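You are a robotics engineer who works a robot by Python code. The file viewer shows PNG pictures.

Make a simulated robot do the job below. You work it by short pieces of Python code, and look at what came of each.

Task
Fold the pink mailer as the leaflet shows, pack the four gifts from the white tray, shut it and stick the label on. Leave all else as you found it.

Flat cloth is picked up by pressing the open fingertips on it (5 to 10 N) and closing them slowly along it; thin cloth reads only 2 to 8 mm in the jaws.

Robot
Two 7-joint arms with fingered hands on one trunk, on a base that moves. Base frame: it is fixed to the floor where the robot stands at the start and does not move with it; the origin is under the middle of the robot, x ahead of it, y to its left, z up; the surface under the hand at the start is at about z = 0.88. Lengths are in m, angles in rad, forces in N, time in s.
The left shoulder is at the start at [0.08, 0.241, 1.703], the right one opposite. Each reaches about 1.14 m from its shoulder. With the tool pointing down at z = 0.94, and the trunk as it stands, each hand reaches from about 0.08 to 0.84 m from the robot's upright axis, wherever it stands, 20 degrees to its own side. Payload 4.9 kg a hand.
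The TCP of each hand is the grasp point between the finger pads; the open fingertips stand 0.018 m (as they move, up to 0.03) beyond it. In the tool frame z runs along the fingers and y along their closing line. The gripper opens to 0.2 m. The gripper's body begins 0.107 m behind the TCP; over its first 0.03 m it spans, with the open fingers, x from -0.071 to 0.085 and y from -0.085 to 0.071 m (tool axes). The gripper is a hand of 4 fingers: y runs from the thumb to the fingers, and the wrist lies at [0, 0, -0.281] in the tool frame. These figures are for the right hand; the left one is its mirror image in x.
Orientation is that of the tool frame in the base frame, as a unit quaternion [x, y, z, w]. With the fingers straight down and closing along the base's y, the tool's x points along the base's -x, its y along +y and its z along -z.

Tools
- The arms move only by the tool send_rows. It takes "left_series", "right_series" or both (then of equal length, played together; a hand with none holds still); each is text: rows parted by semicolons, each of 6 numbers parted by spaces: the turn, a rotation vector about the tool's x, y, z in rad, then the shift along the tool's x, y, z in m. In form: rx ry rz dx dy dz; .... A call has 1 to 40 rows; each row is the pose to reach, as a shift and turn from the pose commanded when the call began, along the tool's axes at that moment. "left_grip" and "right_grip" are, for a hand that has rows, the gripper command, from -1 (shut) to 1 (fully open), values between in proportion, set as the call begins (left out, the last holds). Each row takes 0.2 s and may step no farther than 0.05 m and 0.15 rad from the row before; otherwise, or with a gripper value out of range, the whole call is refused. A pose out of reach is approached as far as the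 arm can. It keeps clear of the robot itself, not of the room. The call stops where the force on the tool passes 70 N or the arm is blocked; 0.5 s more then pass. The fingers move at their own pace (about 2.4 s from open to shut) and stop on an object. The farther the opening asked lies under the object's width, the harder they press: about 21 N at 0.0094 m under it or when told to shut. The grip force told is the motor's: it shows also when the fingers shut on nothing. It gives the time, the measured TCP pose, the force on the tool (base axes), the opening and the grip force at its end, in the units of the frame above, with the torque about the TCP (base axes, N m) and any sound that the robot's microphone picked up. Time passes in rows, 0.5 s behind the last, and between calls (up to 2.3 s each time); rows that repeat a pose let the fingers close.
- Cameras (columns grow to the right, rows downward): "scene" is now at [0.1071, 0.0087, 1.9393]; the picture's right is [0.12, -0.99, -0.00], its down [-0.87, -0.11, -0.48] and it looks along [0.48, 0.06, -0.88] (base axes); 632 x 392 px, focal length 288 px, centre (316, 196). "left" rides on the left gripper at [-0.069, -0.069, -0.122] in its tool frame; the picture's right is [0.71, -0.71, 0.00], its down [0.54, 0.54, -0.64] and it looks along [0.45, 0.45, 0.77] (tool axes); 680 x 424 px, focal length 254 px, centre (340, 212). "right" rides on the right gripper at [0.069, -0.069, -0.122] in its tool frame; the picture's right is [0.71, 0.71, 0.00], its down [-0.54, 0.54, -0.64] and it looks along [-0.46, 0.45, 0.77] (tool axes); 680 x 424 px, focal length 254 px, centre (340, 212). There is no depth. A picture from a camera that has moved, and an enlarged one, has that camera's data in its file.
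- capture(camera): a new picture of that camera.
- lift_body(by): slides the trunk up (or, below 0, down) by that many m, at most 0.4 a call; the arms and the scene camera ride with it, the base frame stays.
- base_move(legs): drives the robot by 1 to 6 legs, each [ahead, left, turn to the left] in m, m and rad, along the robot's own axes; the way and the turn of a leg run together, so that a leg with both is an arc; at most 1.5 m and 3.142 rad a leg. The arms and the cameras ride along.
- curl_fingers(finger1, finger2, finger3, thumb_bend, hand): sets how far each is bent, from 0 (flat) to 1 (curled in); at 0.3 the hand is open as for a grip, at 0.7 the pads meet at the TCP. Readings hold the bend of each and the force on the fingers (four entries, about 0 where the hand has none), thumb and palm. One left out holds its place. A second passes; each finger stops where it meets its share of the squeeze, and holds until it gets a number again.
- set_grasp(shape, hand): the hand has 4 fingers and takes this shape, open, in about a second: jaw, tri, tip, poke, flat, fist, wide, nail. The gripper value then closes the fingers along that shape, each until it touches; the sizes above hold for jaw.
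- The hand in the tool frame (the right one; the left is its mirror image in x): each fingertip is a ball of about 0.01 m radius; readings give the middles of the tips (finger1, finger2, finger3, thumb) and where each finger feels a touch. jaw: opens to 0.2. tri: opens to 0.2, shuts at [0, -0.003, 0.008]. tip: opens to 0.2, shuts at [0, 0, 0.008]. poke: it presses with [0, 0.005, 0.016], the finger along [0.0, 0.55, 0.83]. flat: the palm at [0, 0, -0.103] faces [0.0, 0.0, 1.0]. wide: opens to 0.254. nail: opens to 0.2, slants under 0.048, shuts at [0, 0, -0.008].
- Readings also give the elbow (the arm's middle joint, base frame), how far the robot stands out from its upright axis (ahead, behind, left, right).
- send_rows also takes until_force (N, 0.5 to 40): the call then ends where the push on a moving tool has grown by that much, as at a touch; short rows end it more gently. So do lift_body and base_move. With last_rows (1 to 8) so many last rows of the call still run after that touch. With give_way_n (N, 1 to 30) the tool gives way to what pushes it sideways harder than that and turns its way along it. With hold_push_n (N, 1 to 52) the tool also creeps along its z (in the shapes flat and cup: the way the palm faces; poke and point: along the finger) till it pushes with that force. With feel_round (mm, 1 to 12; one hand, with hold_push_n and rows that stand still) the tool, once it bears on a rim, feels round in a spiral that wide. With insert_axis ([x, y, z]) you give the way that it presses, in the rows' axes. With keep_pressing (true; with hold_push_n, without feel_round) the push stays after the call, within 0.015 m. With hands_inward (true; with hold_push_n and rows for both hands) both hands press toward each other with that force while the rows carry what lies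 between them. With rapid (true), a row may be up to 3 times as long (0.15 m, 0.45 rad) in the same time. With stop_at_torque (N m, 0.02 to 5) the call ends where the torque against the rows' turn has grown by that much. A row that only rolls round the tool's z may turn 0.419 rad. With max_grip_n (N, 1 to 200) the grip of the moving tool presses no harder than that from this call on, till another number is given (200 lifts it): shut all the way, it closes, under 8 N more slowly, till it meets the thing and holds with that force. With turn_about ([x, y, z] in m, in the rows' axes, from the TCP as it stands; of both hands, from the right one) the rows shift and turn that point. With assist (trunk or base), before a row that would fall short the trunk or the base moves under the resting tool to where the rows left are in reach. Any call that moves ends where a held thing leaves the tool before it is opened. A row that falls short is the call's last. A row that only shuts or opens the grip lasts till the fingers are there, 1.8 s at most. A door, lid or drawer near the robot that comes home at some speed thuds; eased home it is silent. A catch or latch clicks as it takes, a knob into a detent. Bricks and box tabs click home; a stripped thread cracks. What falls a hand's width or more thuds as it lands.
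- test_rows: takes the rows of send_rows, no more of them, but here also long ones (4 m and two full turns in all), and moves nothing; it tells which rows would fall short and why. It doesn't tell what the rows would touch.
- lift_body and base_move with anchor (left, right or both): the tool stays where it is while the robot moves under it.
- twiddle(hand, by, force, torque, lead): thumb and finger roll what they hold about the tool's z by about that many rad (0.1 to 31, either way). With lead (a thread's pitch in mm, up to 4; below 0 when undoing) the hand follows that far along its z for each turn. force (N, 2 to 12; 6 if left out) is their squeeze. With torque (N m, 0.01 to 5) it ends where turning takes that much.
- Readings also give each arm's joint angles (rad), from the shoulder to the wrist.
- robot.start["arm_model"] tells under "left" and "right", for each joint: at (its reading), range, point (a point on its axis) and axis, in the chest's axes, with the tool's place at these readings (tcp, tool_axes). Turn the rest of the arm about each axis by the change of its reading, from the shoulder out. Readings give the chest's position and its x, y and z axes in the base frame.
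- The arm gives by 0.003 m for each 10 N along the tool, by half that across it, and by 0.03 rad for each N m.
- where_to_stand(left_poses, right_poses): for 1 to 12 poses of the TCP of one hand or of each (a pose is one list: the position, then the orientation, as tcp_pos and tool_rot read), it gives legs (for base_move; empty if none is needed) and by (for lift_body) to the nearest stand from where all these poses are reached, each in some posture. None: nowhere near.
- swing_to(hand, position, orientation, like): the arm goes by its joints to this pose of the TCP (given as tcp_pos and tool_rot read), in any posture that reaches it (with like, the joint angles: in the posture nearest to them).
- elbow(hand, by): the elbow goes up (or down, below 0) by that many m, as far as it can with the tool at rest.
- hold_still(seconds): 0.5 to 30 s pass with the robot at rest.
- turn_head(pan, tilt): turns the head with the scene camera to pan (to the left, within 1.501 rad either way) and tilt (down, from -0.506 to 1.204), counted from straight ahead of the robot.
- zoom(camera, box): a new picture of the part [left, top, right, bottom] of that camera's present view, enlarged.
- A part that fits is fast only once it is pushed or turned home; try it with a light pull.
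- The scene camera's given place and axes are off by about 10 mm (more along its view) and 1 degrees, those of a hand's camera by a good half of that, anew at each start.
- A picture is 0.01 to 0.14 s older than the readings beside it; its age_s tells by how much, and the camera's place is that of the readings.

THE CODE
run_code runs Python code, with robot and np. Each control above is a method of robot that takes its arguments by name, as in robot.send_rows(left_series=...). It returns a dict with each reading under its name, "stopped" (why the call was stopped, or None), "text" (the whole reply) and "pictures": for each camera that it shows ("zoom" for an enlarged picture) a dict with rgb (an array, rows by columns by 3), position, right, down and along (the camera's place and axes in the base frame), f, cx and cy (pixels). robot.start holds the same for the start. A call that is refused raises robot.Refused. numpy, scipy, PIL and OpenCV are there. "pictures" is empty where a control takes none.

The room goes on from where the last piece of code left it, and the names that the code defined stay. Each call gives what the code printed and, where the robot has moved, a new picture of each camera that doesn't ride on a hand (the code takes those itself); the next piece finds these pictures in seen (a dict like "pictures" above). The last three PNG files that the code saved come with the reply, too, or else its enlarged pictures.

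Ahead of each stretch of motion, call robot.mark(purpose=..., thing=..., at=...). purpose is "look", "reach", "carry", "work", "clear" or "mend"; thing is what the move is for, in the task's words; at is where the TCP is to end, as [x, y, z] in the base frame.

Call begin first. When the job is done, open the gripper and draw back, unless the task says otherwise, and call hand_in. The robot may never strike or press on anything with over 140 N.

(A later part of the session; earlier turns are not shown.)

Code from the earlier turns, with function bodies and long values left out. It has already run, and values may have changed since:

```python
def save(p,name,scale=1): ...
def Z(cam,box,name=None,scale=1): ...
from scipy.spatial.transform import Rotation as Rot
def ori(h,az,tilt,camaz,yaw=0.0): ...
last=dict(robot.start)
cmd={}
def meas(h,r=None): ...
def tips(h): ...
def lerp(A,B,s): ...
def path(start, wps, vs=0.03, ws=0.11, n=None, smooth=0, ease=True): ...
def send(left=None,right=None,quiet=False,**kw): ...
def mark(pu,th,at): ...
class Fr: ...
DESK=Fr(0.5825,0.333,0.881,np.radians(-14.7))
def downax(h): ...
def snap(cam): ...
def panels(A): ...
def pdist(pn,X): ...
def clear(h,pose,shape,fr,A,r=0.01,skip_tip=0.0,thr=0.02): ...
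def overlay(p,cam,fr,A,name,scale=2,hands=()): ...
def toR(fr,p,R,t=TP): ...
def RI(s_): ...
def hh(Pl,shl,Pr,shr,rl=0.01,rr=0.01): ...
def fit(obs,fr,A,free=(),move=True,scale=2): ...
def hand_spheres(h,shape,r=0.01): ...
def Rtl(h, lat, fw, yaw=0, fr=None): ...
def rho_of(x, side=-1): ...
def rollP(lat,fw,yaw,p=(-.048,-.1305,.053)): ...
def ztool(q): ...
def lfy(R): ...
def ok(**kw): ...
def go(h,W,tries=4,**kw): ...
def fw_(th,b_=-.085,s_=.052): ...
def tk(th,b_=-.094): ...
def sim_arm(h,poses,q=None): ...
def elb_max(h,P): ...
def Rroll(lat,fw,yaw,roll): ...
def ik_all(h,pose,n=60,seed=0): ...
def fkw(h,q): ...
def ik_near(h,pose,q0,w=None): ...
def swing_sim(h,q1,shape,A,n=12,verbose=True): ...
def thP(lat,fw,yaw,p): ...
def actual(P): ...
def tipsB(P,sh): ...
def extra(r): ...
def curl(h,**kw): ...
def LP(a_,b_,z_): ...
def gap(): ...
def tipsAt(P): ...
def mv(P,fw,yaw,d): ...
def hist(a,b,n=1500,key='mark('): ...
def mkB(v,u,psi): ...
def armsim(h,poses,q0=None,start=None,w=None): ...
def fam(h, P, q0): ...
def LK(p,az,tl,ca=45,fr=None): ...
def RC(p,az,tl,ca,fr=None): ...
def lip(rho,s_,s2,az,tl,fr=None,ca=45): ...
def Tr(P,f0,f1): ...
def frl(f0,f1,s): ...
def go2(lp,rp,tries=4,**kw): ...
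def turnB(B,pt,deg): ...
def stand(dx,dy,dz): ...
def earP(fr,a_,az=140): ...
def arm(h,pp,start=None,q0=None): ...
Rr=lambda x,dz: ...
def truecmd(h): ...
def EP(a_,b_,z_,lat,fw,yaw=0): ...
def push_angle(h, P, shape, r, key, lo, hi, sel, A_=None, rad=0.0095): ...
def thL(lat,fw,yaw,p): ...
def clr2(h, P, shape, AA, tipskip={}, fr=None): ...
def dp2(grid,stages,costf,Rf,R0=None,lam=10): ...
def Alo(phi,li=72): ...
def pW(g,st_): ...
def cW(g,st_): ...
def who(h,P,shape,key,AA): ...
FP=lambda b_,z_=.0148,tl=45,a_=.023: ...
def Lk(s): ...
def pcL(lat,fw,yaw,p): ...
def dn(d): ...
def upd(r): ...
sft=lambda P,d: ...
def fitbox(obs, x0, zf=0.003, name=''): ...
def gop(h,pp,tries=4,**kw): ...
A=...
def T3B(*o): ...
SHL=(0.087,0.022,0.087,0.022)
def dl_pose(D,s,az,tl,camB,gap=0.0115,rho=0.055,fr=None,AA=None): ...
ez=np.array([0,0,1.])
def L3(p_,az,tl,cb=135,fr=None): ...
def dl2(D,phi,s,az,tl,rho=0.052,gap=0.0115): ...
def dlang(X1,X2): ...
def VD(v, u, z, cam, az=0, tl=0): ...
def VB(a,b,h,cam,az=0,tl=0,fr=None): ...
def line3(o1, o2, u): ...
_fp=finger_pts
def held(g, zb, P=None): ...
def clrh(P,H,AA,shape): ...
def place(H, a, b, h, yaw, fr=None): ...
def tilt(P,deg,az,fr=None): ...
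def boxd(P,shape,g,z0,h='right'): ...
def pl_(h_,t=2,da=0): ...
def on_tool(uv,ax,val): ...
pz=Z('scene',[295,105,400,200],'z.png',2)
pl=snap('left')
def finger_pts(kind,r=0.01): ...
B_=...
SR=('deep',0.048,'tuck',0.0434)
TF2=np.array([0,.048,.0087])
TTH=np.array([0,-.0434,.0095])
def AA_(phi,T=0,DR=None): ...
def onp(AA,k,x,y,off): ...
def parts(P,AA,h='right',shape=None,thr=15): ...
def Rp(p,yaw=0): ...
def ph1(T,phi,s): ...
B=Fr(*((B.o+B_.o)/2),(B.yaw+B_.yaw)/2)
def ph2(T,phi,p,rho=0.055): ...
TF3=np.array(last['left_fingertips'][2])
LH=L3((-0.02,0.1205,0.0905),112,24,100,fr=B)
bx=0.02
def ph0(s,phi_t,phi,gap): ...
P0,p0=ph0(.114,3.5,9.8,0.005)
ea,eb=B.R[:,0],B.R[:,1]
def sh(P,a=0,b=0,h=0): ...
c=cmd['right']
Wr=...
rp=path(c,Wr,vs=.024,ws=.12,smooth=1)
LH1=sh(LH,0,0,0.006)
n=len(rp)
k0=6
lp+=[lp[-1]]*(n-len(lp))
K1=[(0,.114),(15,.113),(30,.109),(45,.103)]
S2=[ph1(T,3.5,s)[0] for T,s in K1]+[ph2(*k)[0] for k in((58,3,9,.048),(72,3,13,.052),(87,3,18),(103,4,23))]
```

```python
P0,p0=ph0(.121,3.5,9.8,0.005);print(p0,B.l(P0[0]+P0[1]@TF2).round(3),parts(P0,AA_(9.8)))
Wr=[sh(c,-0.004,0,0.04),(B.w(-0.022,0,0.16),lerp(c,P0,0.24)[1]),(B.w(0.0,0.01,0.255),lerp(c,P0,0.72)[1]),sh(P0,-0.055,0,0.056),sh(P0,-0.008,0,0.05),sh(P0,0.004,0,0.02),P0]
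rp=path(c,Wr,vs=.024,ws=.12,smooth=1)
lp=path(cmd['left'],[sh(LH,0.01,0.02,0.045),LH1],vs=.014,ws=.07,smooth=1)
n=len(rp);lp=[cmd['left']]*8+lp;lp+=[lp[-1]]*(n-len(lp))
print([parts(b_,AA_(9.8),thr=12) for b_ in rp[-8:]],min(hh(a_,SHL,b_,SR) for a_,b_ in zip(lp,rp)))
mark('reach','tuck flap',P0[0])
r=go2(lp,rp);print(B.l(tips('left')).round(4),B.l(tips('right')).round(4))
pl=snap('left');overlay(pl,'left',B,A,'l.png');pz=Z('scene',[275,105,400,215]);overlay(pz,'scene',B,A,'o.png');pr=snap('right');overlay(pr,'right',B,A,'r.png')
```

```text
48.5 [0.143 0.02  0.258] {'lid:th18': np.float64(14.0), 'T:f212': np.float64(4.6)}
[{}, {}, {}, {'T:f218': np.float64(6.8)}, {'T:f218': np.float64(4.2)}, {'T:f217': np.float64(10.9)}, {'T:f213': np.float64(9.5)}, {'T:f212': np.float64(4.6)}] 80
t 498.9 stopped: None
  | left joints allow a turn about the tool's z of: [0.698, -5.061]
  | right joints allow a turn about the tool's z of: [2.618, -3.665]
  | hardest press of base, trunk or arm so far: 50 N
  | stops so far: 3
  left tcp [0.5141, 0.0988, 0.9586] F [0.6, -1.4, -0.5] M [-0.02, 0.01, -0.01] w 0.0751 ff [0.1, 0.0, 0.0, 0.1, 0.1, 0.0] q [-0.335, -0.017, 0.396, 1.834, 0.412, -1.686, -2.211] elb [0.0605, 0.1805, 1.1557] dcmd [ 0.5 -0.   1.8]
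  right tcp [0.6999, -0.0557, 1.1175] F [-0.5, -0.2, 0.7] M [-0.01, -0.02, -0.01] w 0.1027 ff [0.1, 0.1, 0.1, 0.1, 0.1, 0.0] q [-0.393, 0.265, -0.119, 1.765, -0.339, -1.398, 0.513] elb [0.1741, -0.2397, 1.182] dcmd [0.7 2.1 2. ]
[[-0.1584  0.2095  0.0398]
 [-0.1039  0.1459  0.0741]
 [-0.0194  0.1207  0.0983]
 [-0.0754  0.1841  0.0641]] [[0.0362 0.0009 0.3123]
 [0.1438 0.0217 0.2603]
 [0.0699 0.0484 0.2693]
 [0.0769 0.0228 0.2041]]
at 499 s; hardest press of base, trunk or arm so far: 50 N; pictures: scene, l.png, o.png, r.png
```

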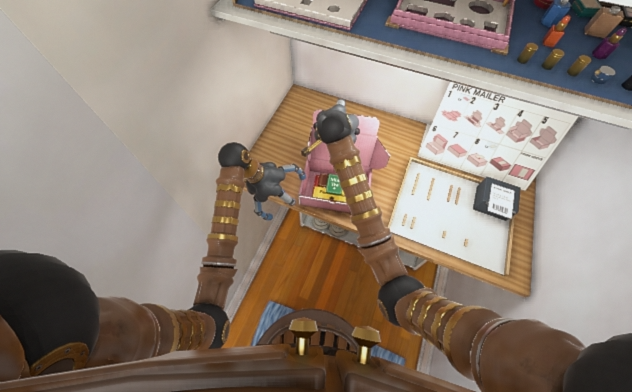

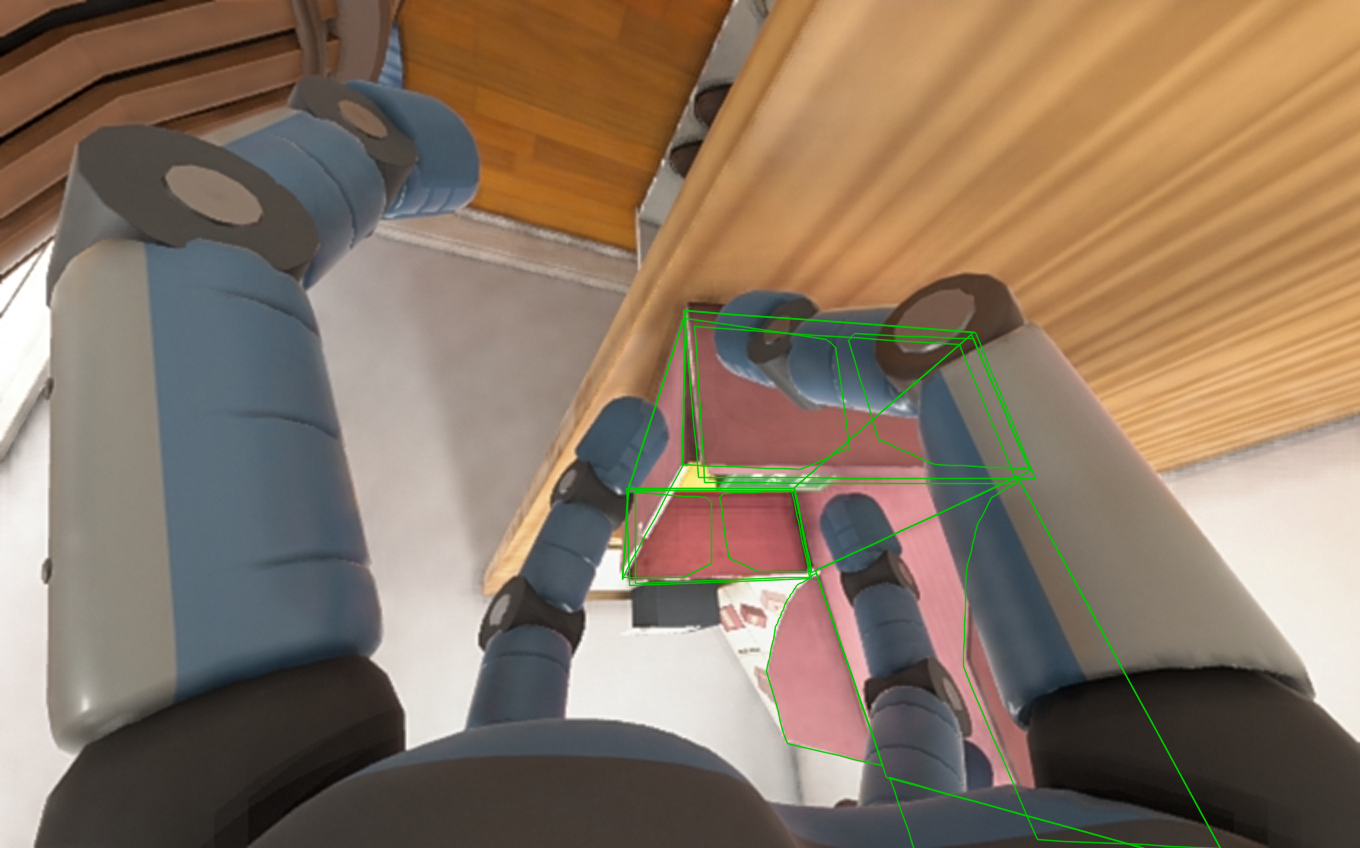

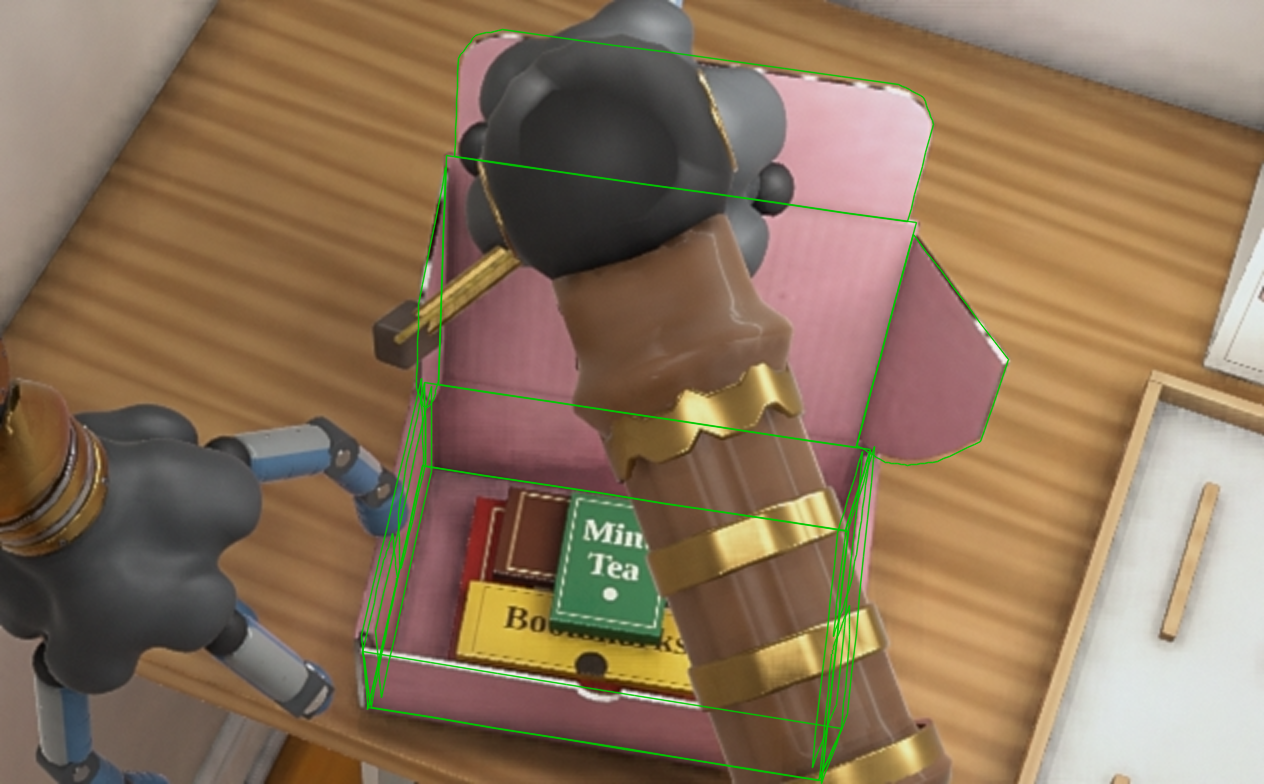

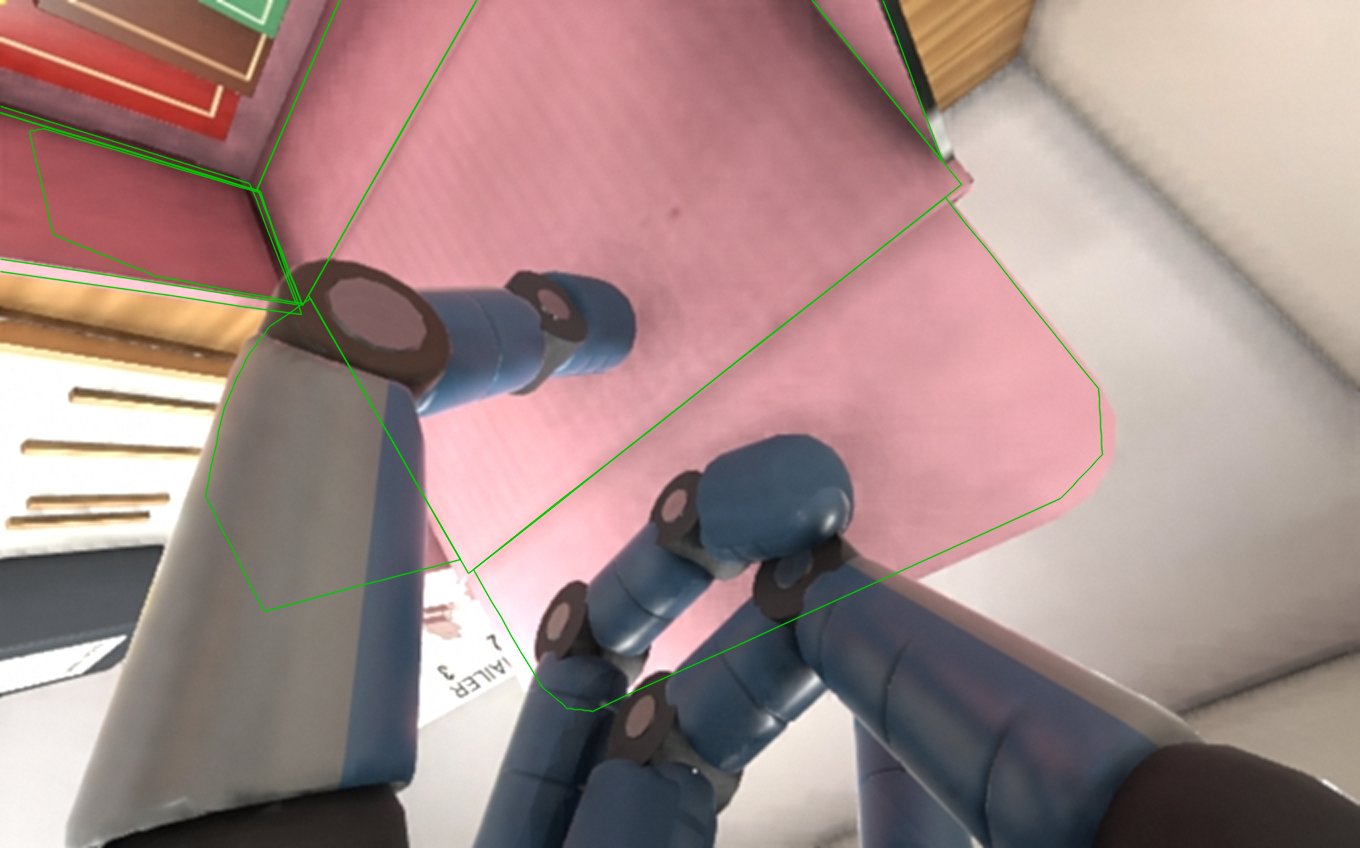

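```python
mark('work','pink mailer held steady',LH[0])
r=send(left=[sh(cmd['left'],0,-0.0005,-0.003),sh(cmd['left'],0,-0.001,-0.006)]+[sh(cmd['left'],0,-0.001,-0.006)]*7,hold_push_n=17,insert_axis=downax('left'),keep_pressing=True)
cmd['left']=truecmd('left');print(B.l(tips('left')).round(4),last['left_fingertips'])
Z('scene',[290,150,340,200],'z.png',2);pl=snap('left');save(pl,'l.png',2)
```

```text
t 501.2 stopped: None
  | left joints allow a turn about the tool's z of: [0.698, -5.236]
  | hardest press of base, trunk or arm so far: 50 N
  | stops so far: 3
  left tcp [0.5144, 0.0976, 0.9433] F [-2.8, 1.4, 14.5] M [-0.79, -1.22, -0.01] w 0.0751 ff [0.1, 0.1, 14.9, 0.0, 0.1, 0.1] q [-0.33, -0.044, 0.396, 1.806, 0.45, -1.602, -2.248] elb [0.0546, 0.1804, 1.1541] dcmd [0. 0. 0.]
[[-0.1563  0.2078  0.0207]
 [-0.1035  0.1448  0.0588]
 [-0.0199  0.1195  0.0889]
 [-0.0745  0.1825  0.049 ]] [[-0.0873, 0.0002, 0.0072], [-0.0002, 0.0251, 0.0082], [0.0889, 0.0007, 0.0071], [-0.0003, -0.0235, 0.0073]]
at 501 s; hardest press of base, trunk or arm so far: 50 N; pictures: scene, z.png, l.png
```

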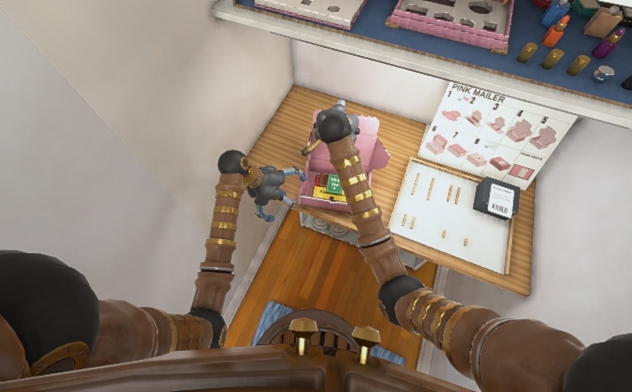

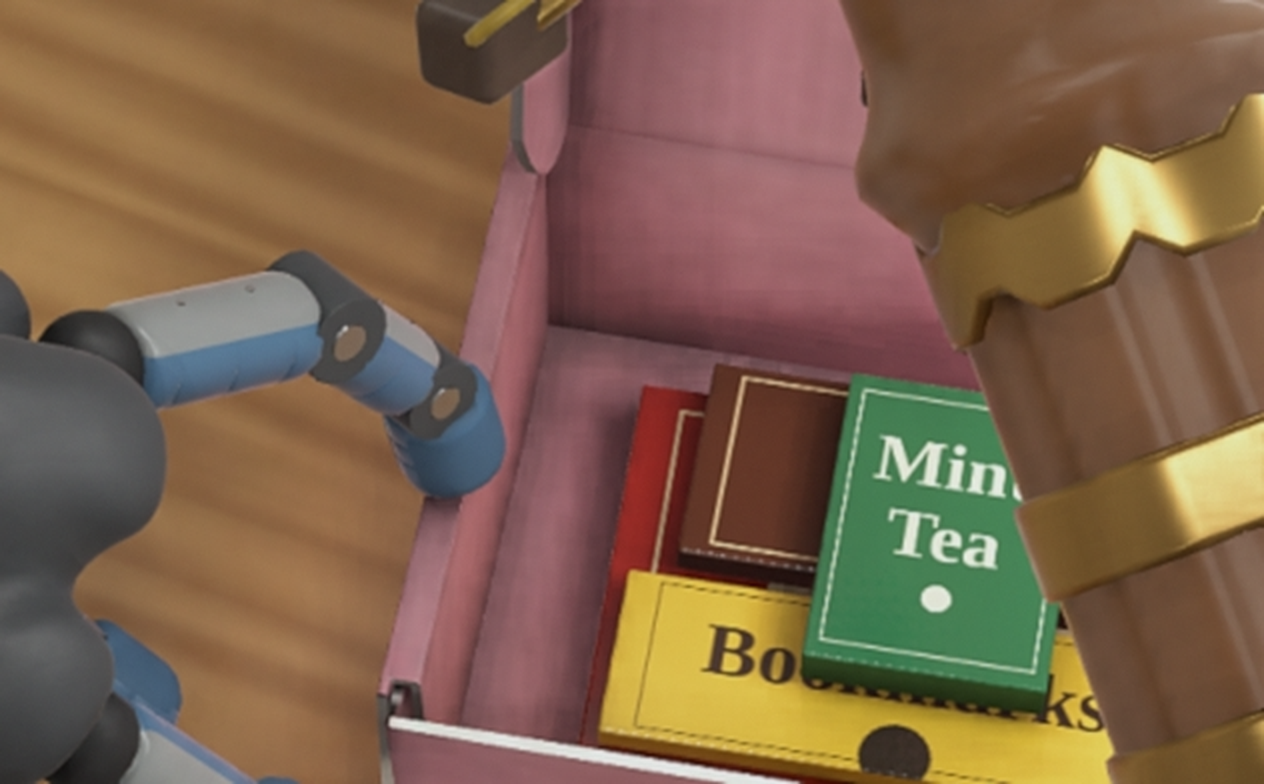

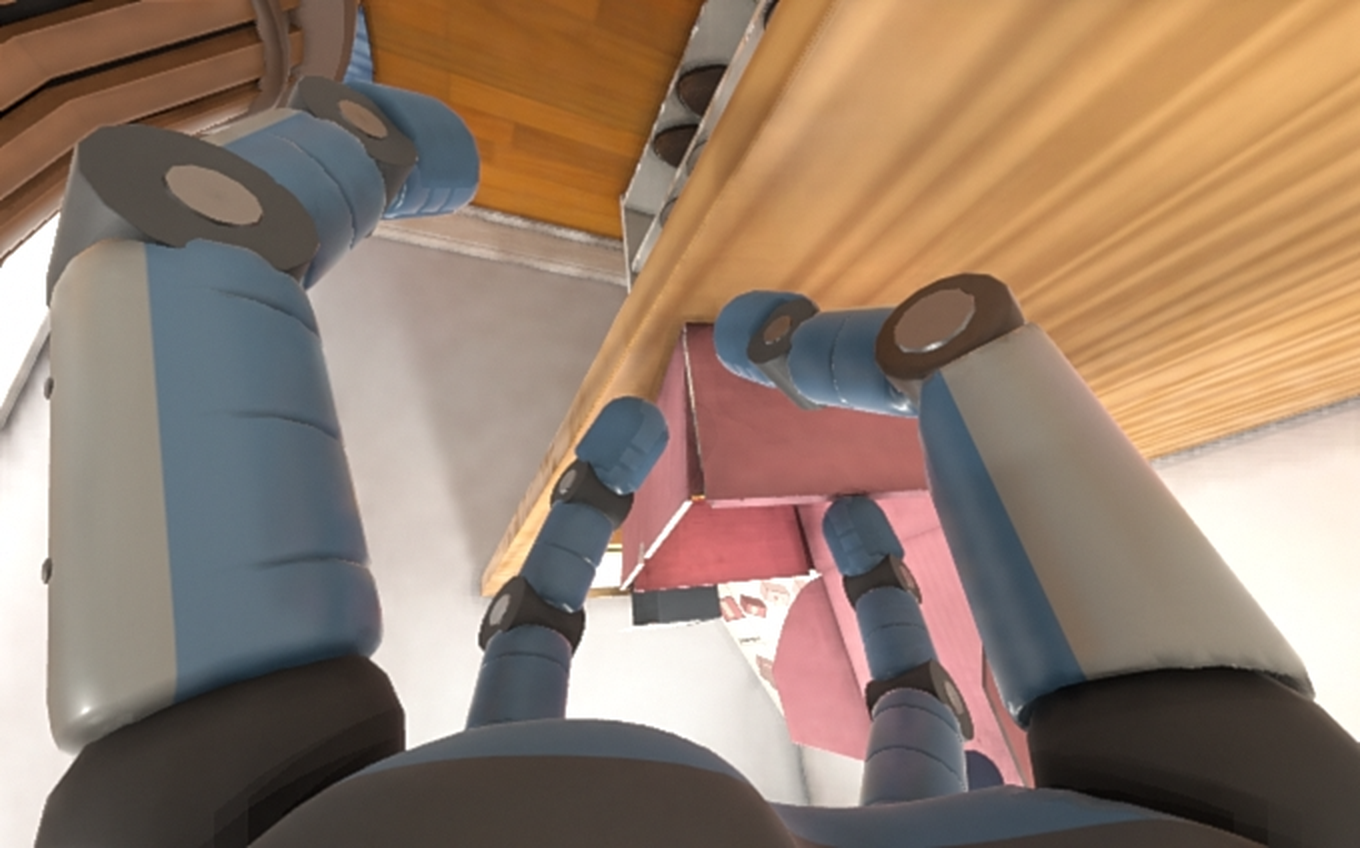

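```python
pp=path(cmd['right'],S2[:4],vs=.01,ws=.07,smooth=1);print(len(pp))
mark('work','tuck flap',S2[-1][0])
r=gop('right',pp);print(last['right_fingertips'])
AA=AA_(3.5,45)
pr=snap('right');overlay(pr,'right',B,AA,'r.png');pz=Z('scene',[275,105,400,215]);overlay(pz,'scene',B,AA,'o.png')
```

```text
13
t 504.3 stopped: None
  | right joints allow a turn about the tool's z of: [1.396, -4.363]
  | hardest press of base, trunk or arm so far: 50 N
  | stops so far: 3
  left tcp [0.5142, 0.0974, 0.942] F [-6.3, 3.2, 16.6] M [-0.93, -1.39, -0.13] w 0.0751 ff [0.0, 0.0, 16.5, 0.0, 0.0, 0.0] q [-0.328, -0.04, 0.398, 1.798, 0.452, -1.597, -2.255] elb [0.0518, 0.182, 1.1557] dcmd [0.8 0.7 7.3]
  right tcp [0.6642, -0.0533, 1.1092] F [-0.6, -0.5, 8.9] M [0.0, 0.14, -0.04] w 0.0935 ff [0.1, 8.5, 0.0, 0.1, 1.1, 0.0] q [-0.442, -0.033, -0.188, 1.632, -1.447, -0.679, 1.445] elb [0.0499, -0.2939, 1.1552] dcmd [-0.7  3.   3.6]
[[-0.0212, 0.0018, -0.1016], [-0.0001, 0.0527, 0.0093], [0.0263, -0.0014, -0.047], [0.0003, -0.0321, -0.001]]
at 504 s; hardest press of base, trunk or arm so far: 50 N; pictures: scene, r.png, o.png
```

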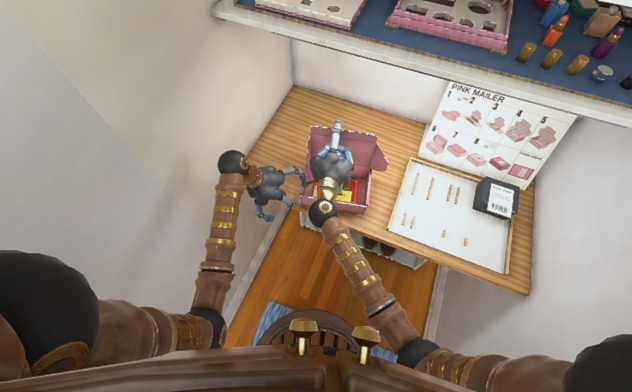

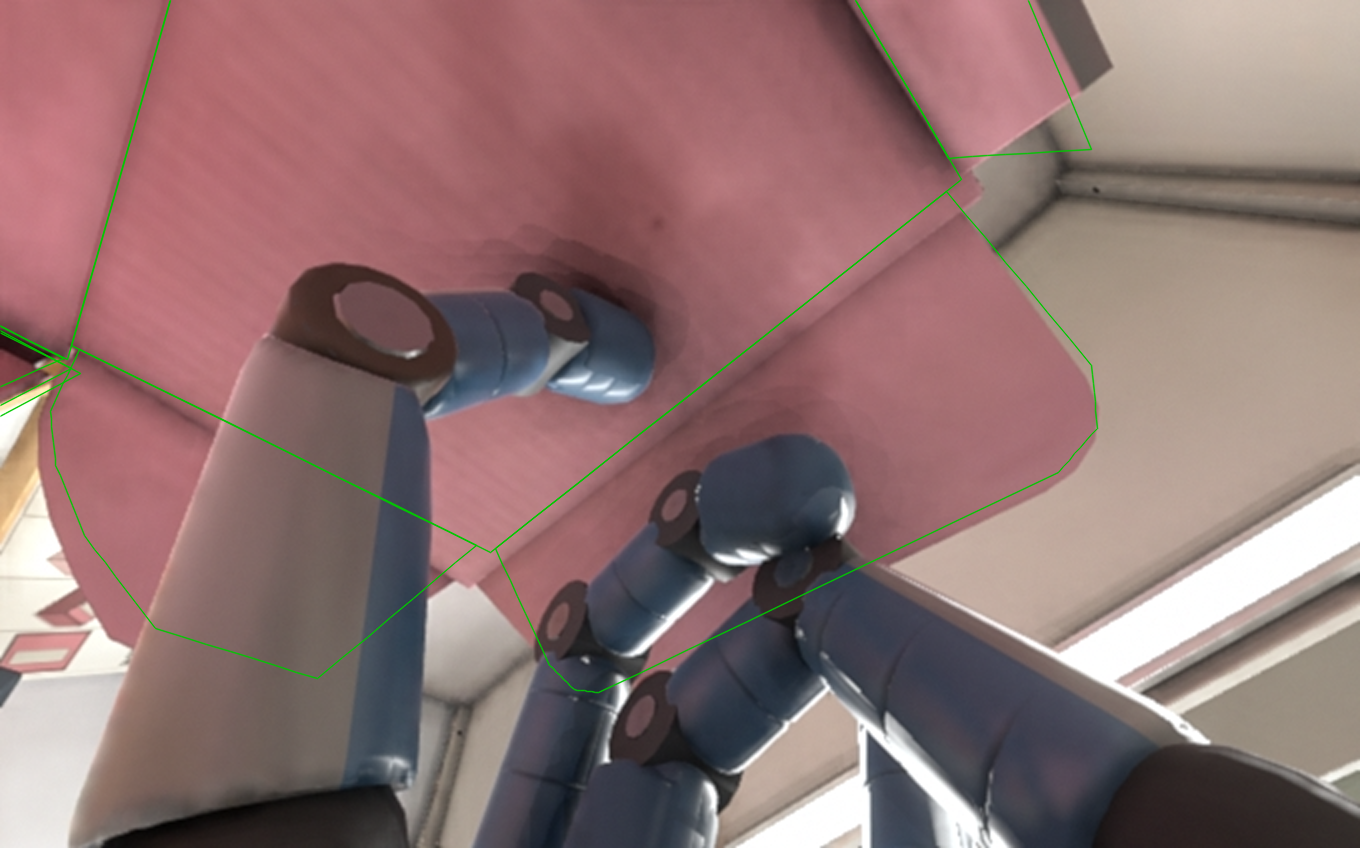

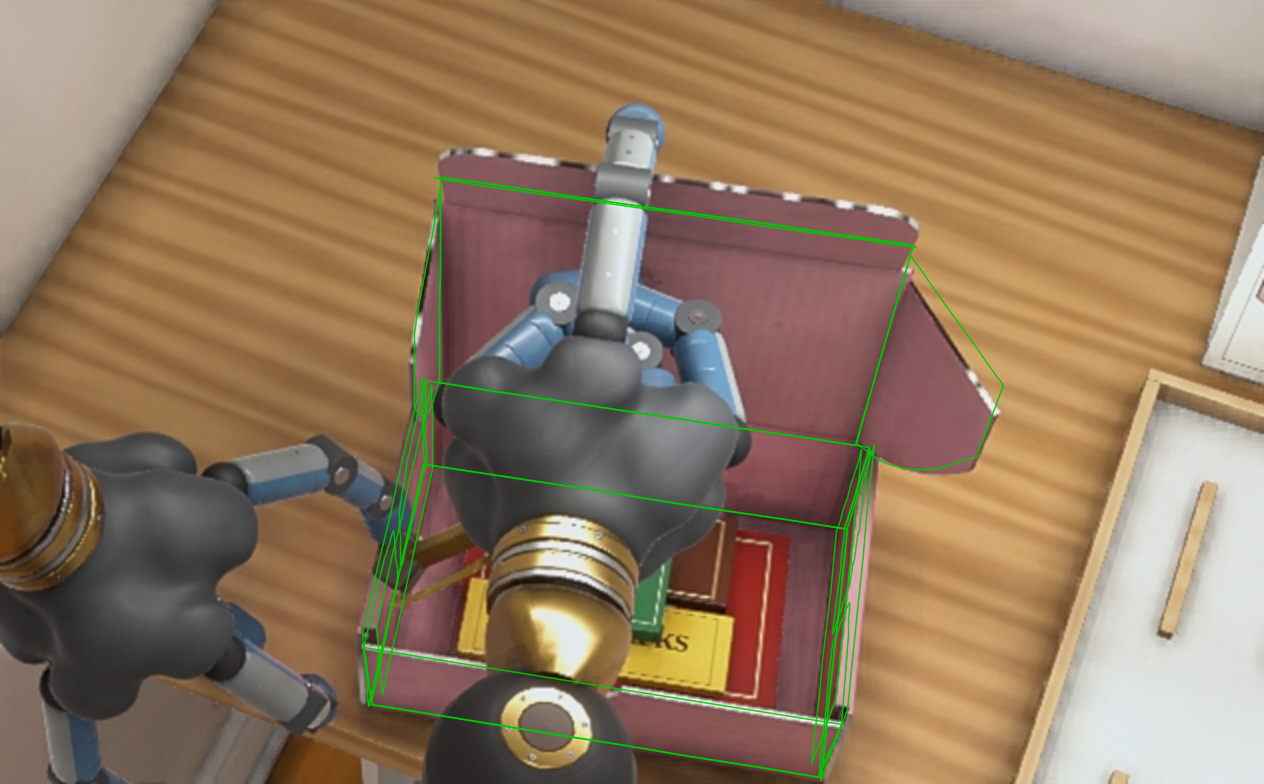

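```python
pz=Z('scene',[300,112,395,180],'z.png',2);save(pr,'r.png',2);pl=snap('left');save(pl,'l.png',2)
```

```text
at 504 s; hardest press of base, trunk or arm so far: 50 N; pictures: z.png, r.png, l.png
```

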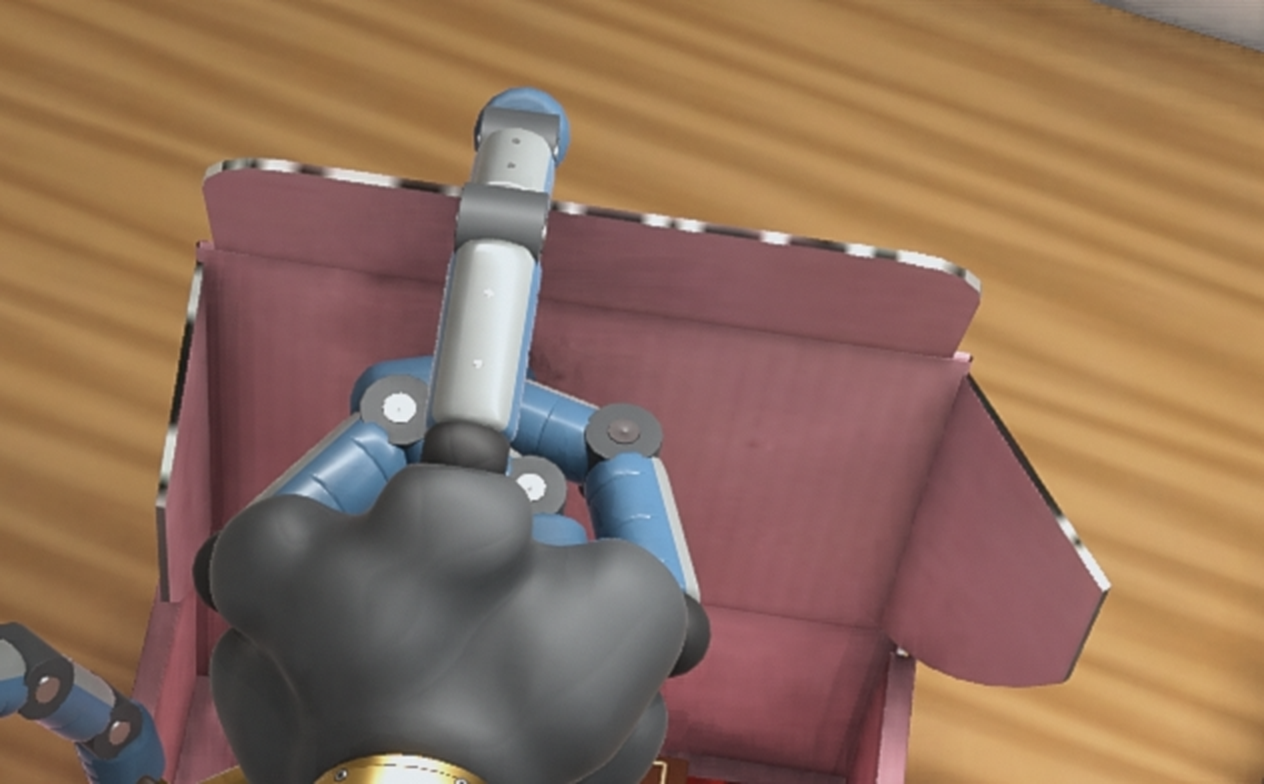

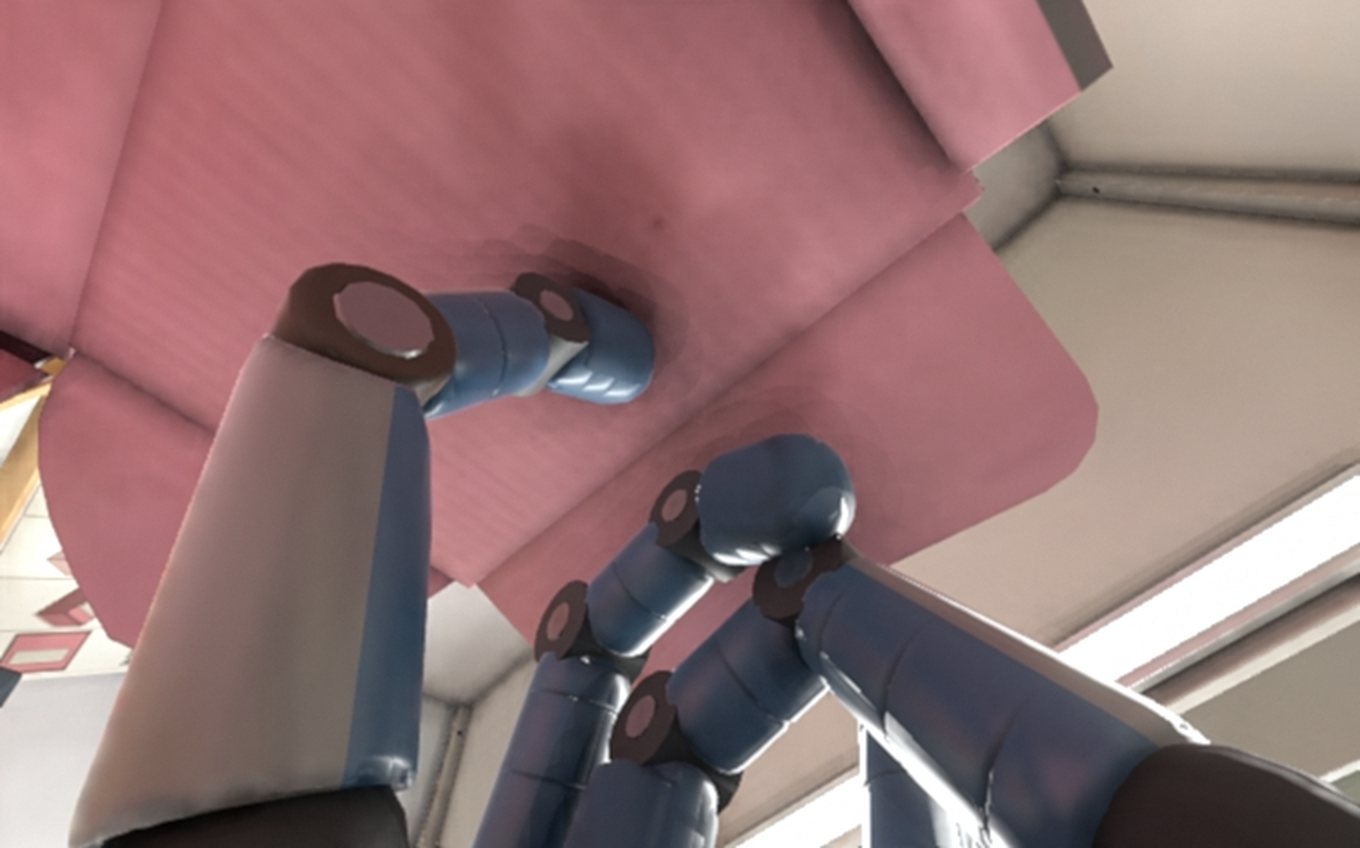

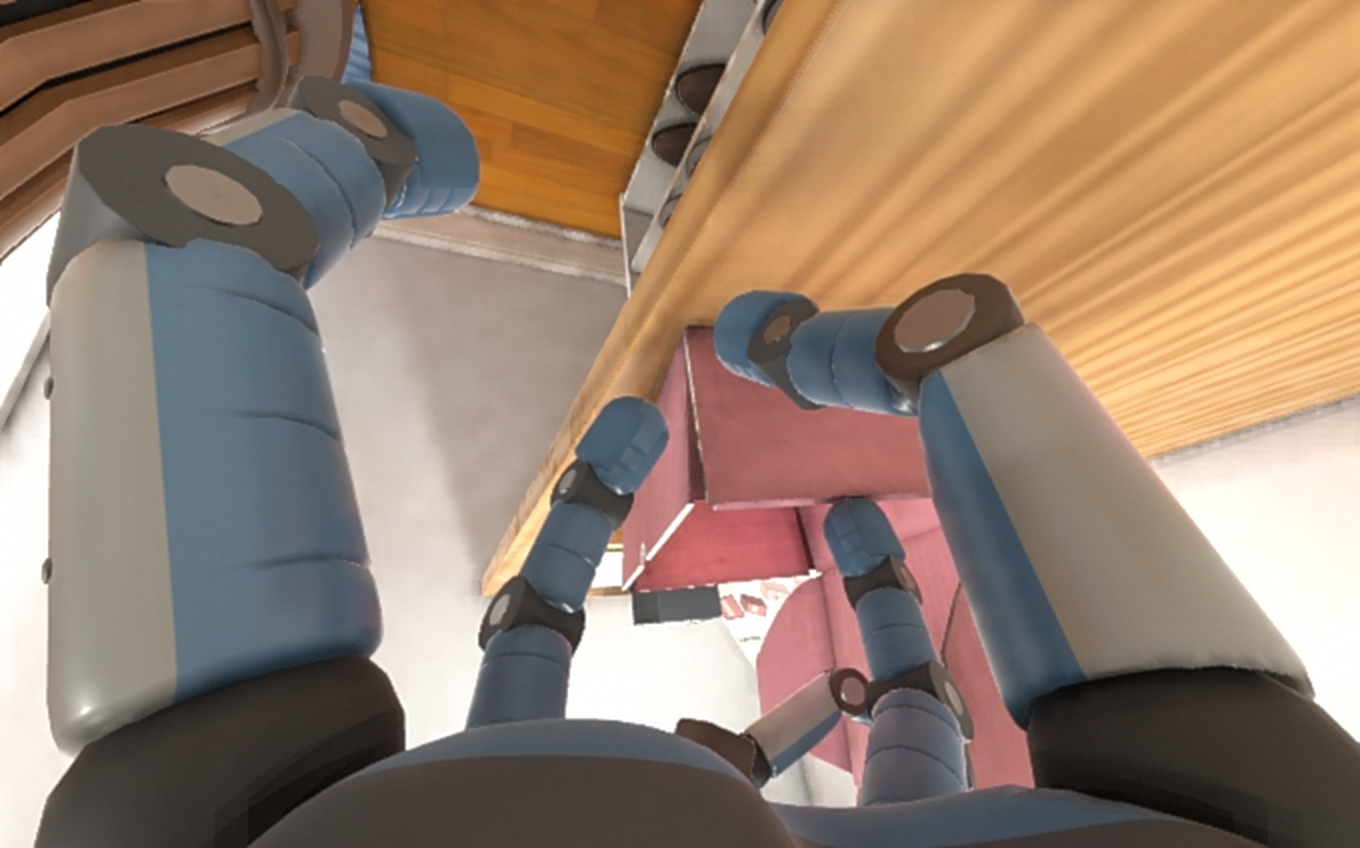

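```python
_,A1=fit([(pz,'scene',{('lid',2):(198,243),('lid',1):(971,354),('DL',5):(161,498),('DR',5):(1106,588),('DR',4):(1070,680),('T',4):(228,164),('T',3):(938,259)}),(pr,'right',{('lid',2):(984,189),('lid',1):(470,586),('DL',5):(1096,79),('T',4):(1077,472)})],B,dict(A,T=20),free=('lid','DL','DR','T','B'),move=False)
pn=panels(A1);print('hinge',pn['lid'][0].round(4),'crease',pn['T'][0].round(4),'tip',(pn['T'][0]+.073*pn['T'][1]).round(4))
print(B.l(tips('right')).round(4),B.l(meas('right')[0]).round(4),np.degrees(np.arcsin(-meas('right')[1][2,2])))
print(parts(meas('right'),A1,shape=('deep',0.0527,'tuck',0.035)))
```

```text
fit [ 0.1171 -0.3894  0.0015] yaw 12.2 {'lid': 12.9, 'DL': 91.2, 'DR': 44.6, 'T': 17.5, 'B': 82.1} rms 4.10
hinge [0.087 0.    0.075] crease [0.074  0.     0.2245] tip [0.0461 0.     0.2919]
[[-0.0348  0.0012  0.2347]
 [ 0.0788  0.0232  0.2787]
 [ 0.0192  0.049   0.228 ]
 [ 0.0634  0.0231  0.1947]] [0.0664 0.0229 0.2267] 3.434530475306812
{'lid:th18': np.float64(-6.9), 'T:f213': np.float64(-5.6)}
at 504 s; hardest press of base, trunk or arm so far: 50 N; pictures: none, as the robot has not moved
```

```python
def rotb(P,pt,deg):
    # turn about the box's left axis through box point pt; positive = fingers pitch down
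    Rr=Rot.from_rotvec(eb*np.radians(deg)).as_matrix();o=B.w(*pt);return o+Rr@(P[0]-o),Rr@P[1]
P1=sh(rotb(cmd['right'],(0.046,0.02,0.292),-7),-0.001,0,-0.011)
print(B.l(P1[0]).round(3),np.degrees(np.arcsin(-P1[1][2,2])),hh(meas('left'),SHL,P1,SR));arm('right',[P1])
r=send(right=[lerp(cmd['right'],P1,s) for s in(.2,.4,.6,.8,1)]);print(last['right_fingertips'])
pz=Z('scene',[300,112,395,180],'z.png',2);pr=snap('right');save(pr,'r.png',2)
```

```text
[0.074 0.02  0.215] -3.7499999999999956 23
right err 0.0000 j6 -0.68 -0.68 j7 1.8 1.8 j5 -1.78 -1.78 j4min 1.48 elb x> 0.11 |y|> 0.22 u [0.73 0.73] wrist x> 0.44 wrist u [0.41 0.41]
t 505.9 stopped: None
  | right joints allow a turn about the tool's z of: [1.222, -4.712]
  | hardest press of base, trunk or arm so far: 50 N
  | stops so far: 3
  right tcp [0.6704, -0.054, 1.1016] F [-0.5, -1.0, 6.7] M [0.07, 0.17, 0.02] w 0.0974 ff [0.0, 6.4, 0.1, 0.0, 0.6, 0.0] q [-0.443, -0.005, -0.185, 1.497, -1.773, -0.686, 1.777] elb [0.0642, -0.282, 1.1578] dcmd [-1.7  2.6  3.9]
[[-0.0212, 0.0018, -0.1016], [-0.001, 0.0492, 0.0077], [0.0263, -0.0014, -0.047], [-0.0003, -0.0392, 0.0]]
at 506 s; hardest press of base, trunk or arm so far: 50 N; pictures: scene, z.png, r.png
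```

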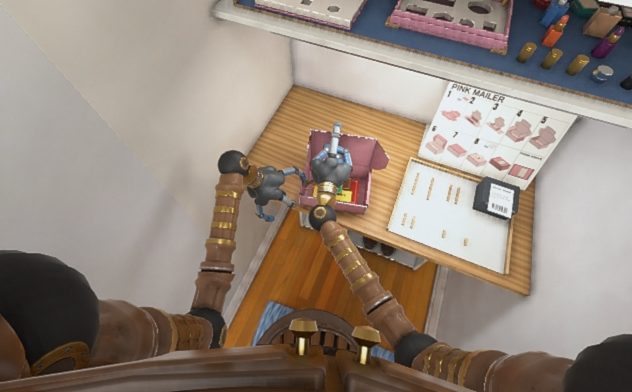

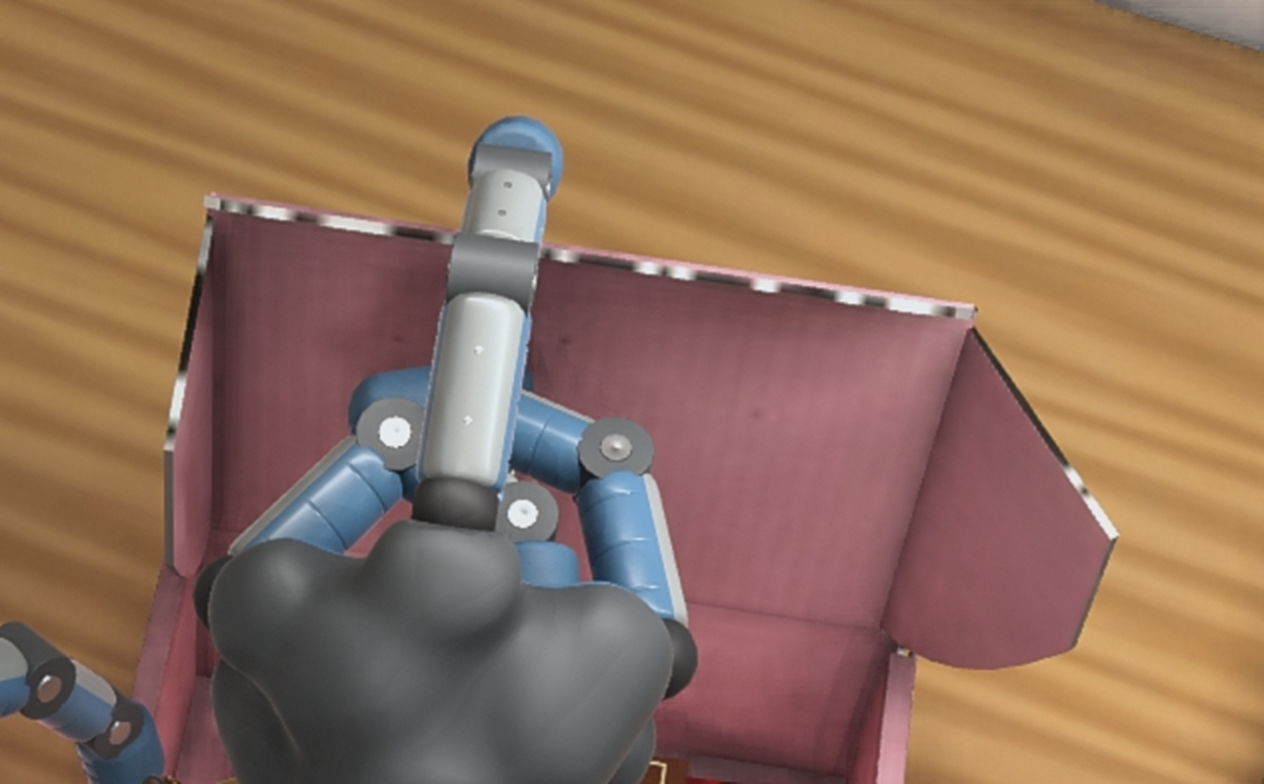

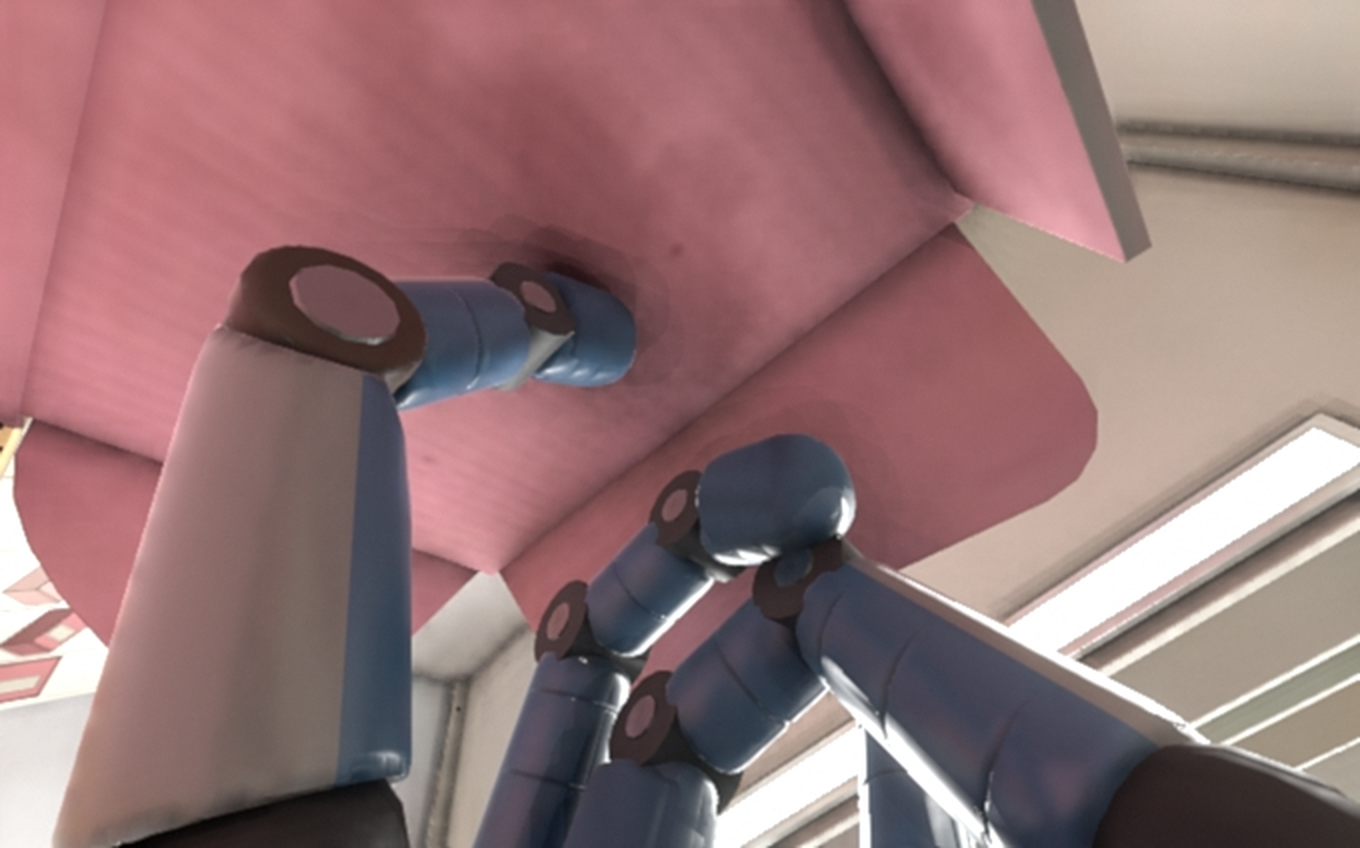

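```python
_,A1=fit([(pz,'scene',{('lid',2):(208,196),('lid',1):(976,308),('DL',5):(168,448),('DR',5):(1113,538),('DR',4):(1075,646),('T',4):(240,207),('T',3):(930,307)}),(pr,'right',{('lid',2):(975,203),('lid',1):(494,573),('DL',5):(1137,253),('T',4):(1077,477)})],B,dict(A,T=40),free=('lid','DL','DR','T','B'),move=False)
pn=panels(A1);print('hinge',pn['lid'][0].round(4),'crease',pn['T'][0].round(4),'tip',(pn['T'][0]+.073*pn['T'][1]).round(4))
print(T3B((pz,'scene',976,308),(pr,'right',494,573)),T3B((pz,'scene',208,196),(pr,'right',975,203)),T3B((pz,'scene',240,207),(pr,'right',1077,477)))
print(B.l(tips('right')).round(4),B.l(meas('right')[0]).round(4),np.degrees(np.arcsin(-meas('right')[1][2,2])))
```

```text
fit [ 0.1171 -0.3894  0.0015] yaw 12.2 {'lid': 2.4, 'DL': 91.9, 'DR': 44.4, 'T': 44.1, 'B': 84.9} rms 3.10
hinge [0.0833 0.     0.0754] crease [0.0903 0.     0.2253] tip [0.042 0.    0.28 ]
(array([ 0.0889, -0.1113,  0.2272]), array([0.0005, 0.0005])) (array([0.0901, 0.1098, 0.2273]), array([0.0001, 0.0001])) (array([0.0426, 0.0912, 0.2797]), array([0.0007, 0.0007]))
[[-0.0288  0.0009  0.2141]
 [ 0.077   0.0216  0.2687]
 [ 0.0257  0.0486  0.2145]
 [ 0.0752  0.0222  0.18  ]] [0.0726 0.0225 0.2191] -3.8411880277469135
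at 506 s; hardest press of base, trunk or arm so far: 50 N; pictures: none, as the robot has not moved
```

```python
A.update(B=86.5);SR=('deep',0.048,'tuck',0.04)
def AA_(phi,T=0,DR=None):return dict(A,lid=90-A['B']-phi,T=T,DR=A['DR'] if DR is None else DR)
def ph3(T,phi,p,rho,pre):
    AA=AA_(phi,T);pn=panels(AA)['T'];S=hand_spheres('right',SR)[19:38]
    for off in np.arange(0.05,0,-0.0005):
        P=toR(B,onp(AA,'T',rho,bx,-off),Rp(p),TF2);Y=B.l(P[0]+S[:,:3]@P[1].T)
        if (pdist(pn,Y)-S[:,3]-0.00075).min()<0:break
    return sh(P,0,0,-pre),AA
K=[(58,3,-1,.045,.005),(73,3,4,.052,.004),(88,3,9,.056,.004),(103,4,13,.057,.004)]
for k in K:
    P,AA=ph3(*k);print(k,B.l(P[0]).round(3),parts(P,AA),hh(meas('left'),SHL,P,SR))
print(B.l(cmd['right'][0]).round(3));arm('right',[ph3(*k)[0] for k in K])
```

```text
(58, 3, -1, 0.045, 0.005) [0.053 0.02  0.21 ] {'lid:th18': np.float64(13.0), 'T:f213': np.float64(-4.7)} 37
(73, 3, 4, 0.052, 0.004) [0.032 0.02  0.202] {'T:f218': np.float64(-3.8)} 37
(88, 3, 9, 0.056, 0.004) [0.018 0.02  0.191] {'T:f218': np.float64(-4.5)} 28
(103, 4, 13, 0.057, 0.004) [0.014 0.02  0.178] {'T:f218': np.float64(-4.4)} 25
[0.074 0.02  0.215]
right err 0.0000 j6 -0.76 -0.7 j7 1.29 1.64 j5 -1.63 -1.23 j4min 1.57 elb x> 0.07 |y|> 0.23 u [0.74 0.76] wrist x> 0.39 wrist u [0.42 0.42]
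at 506 s; hardest press of base, trunk or arm so far: 50 N; pictures: none, as the robot has not moved
```

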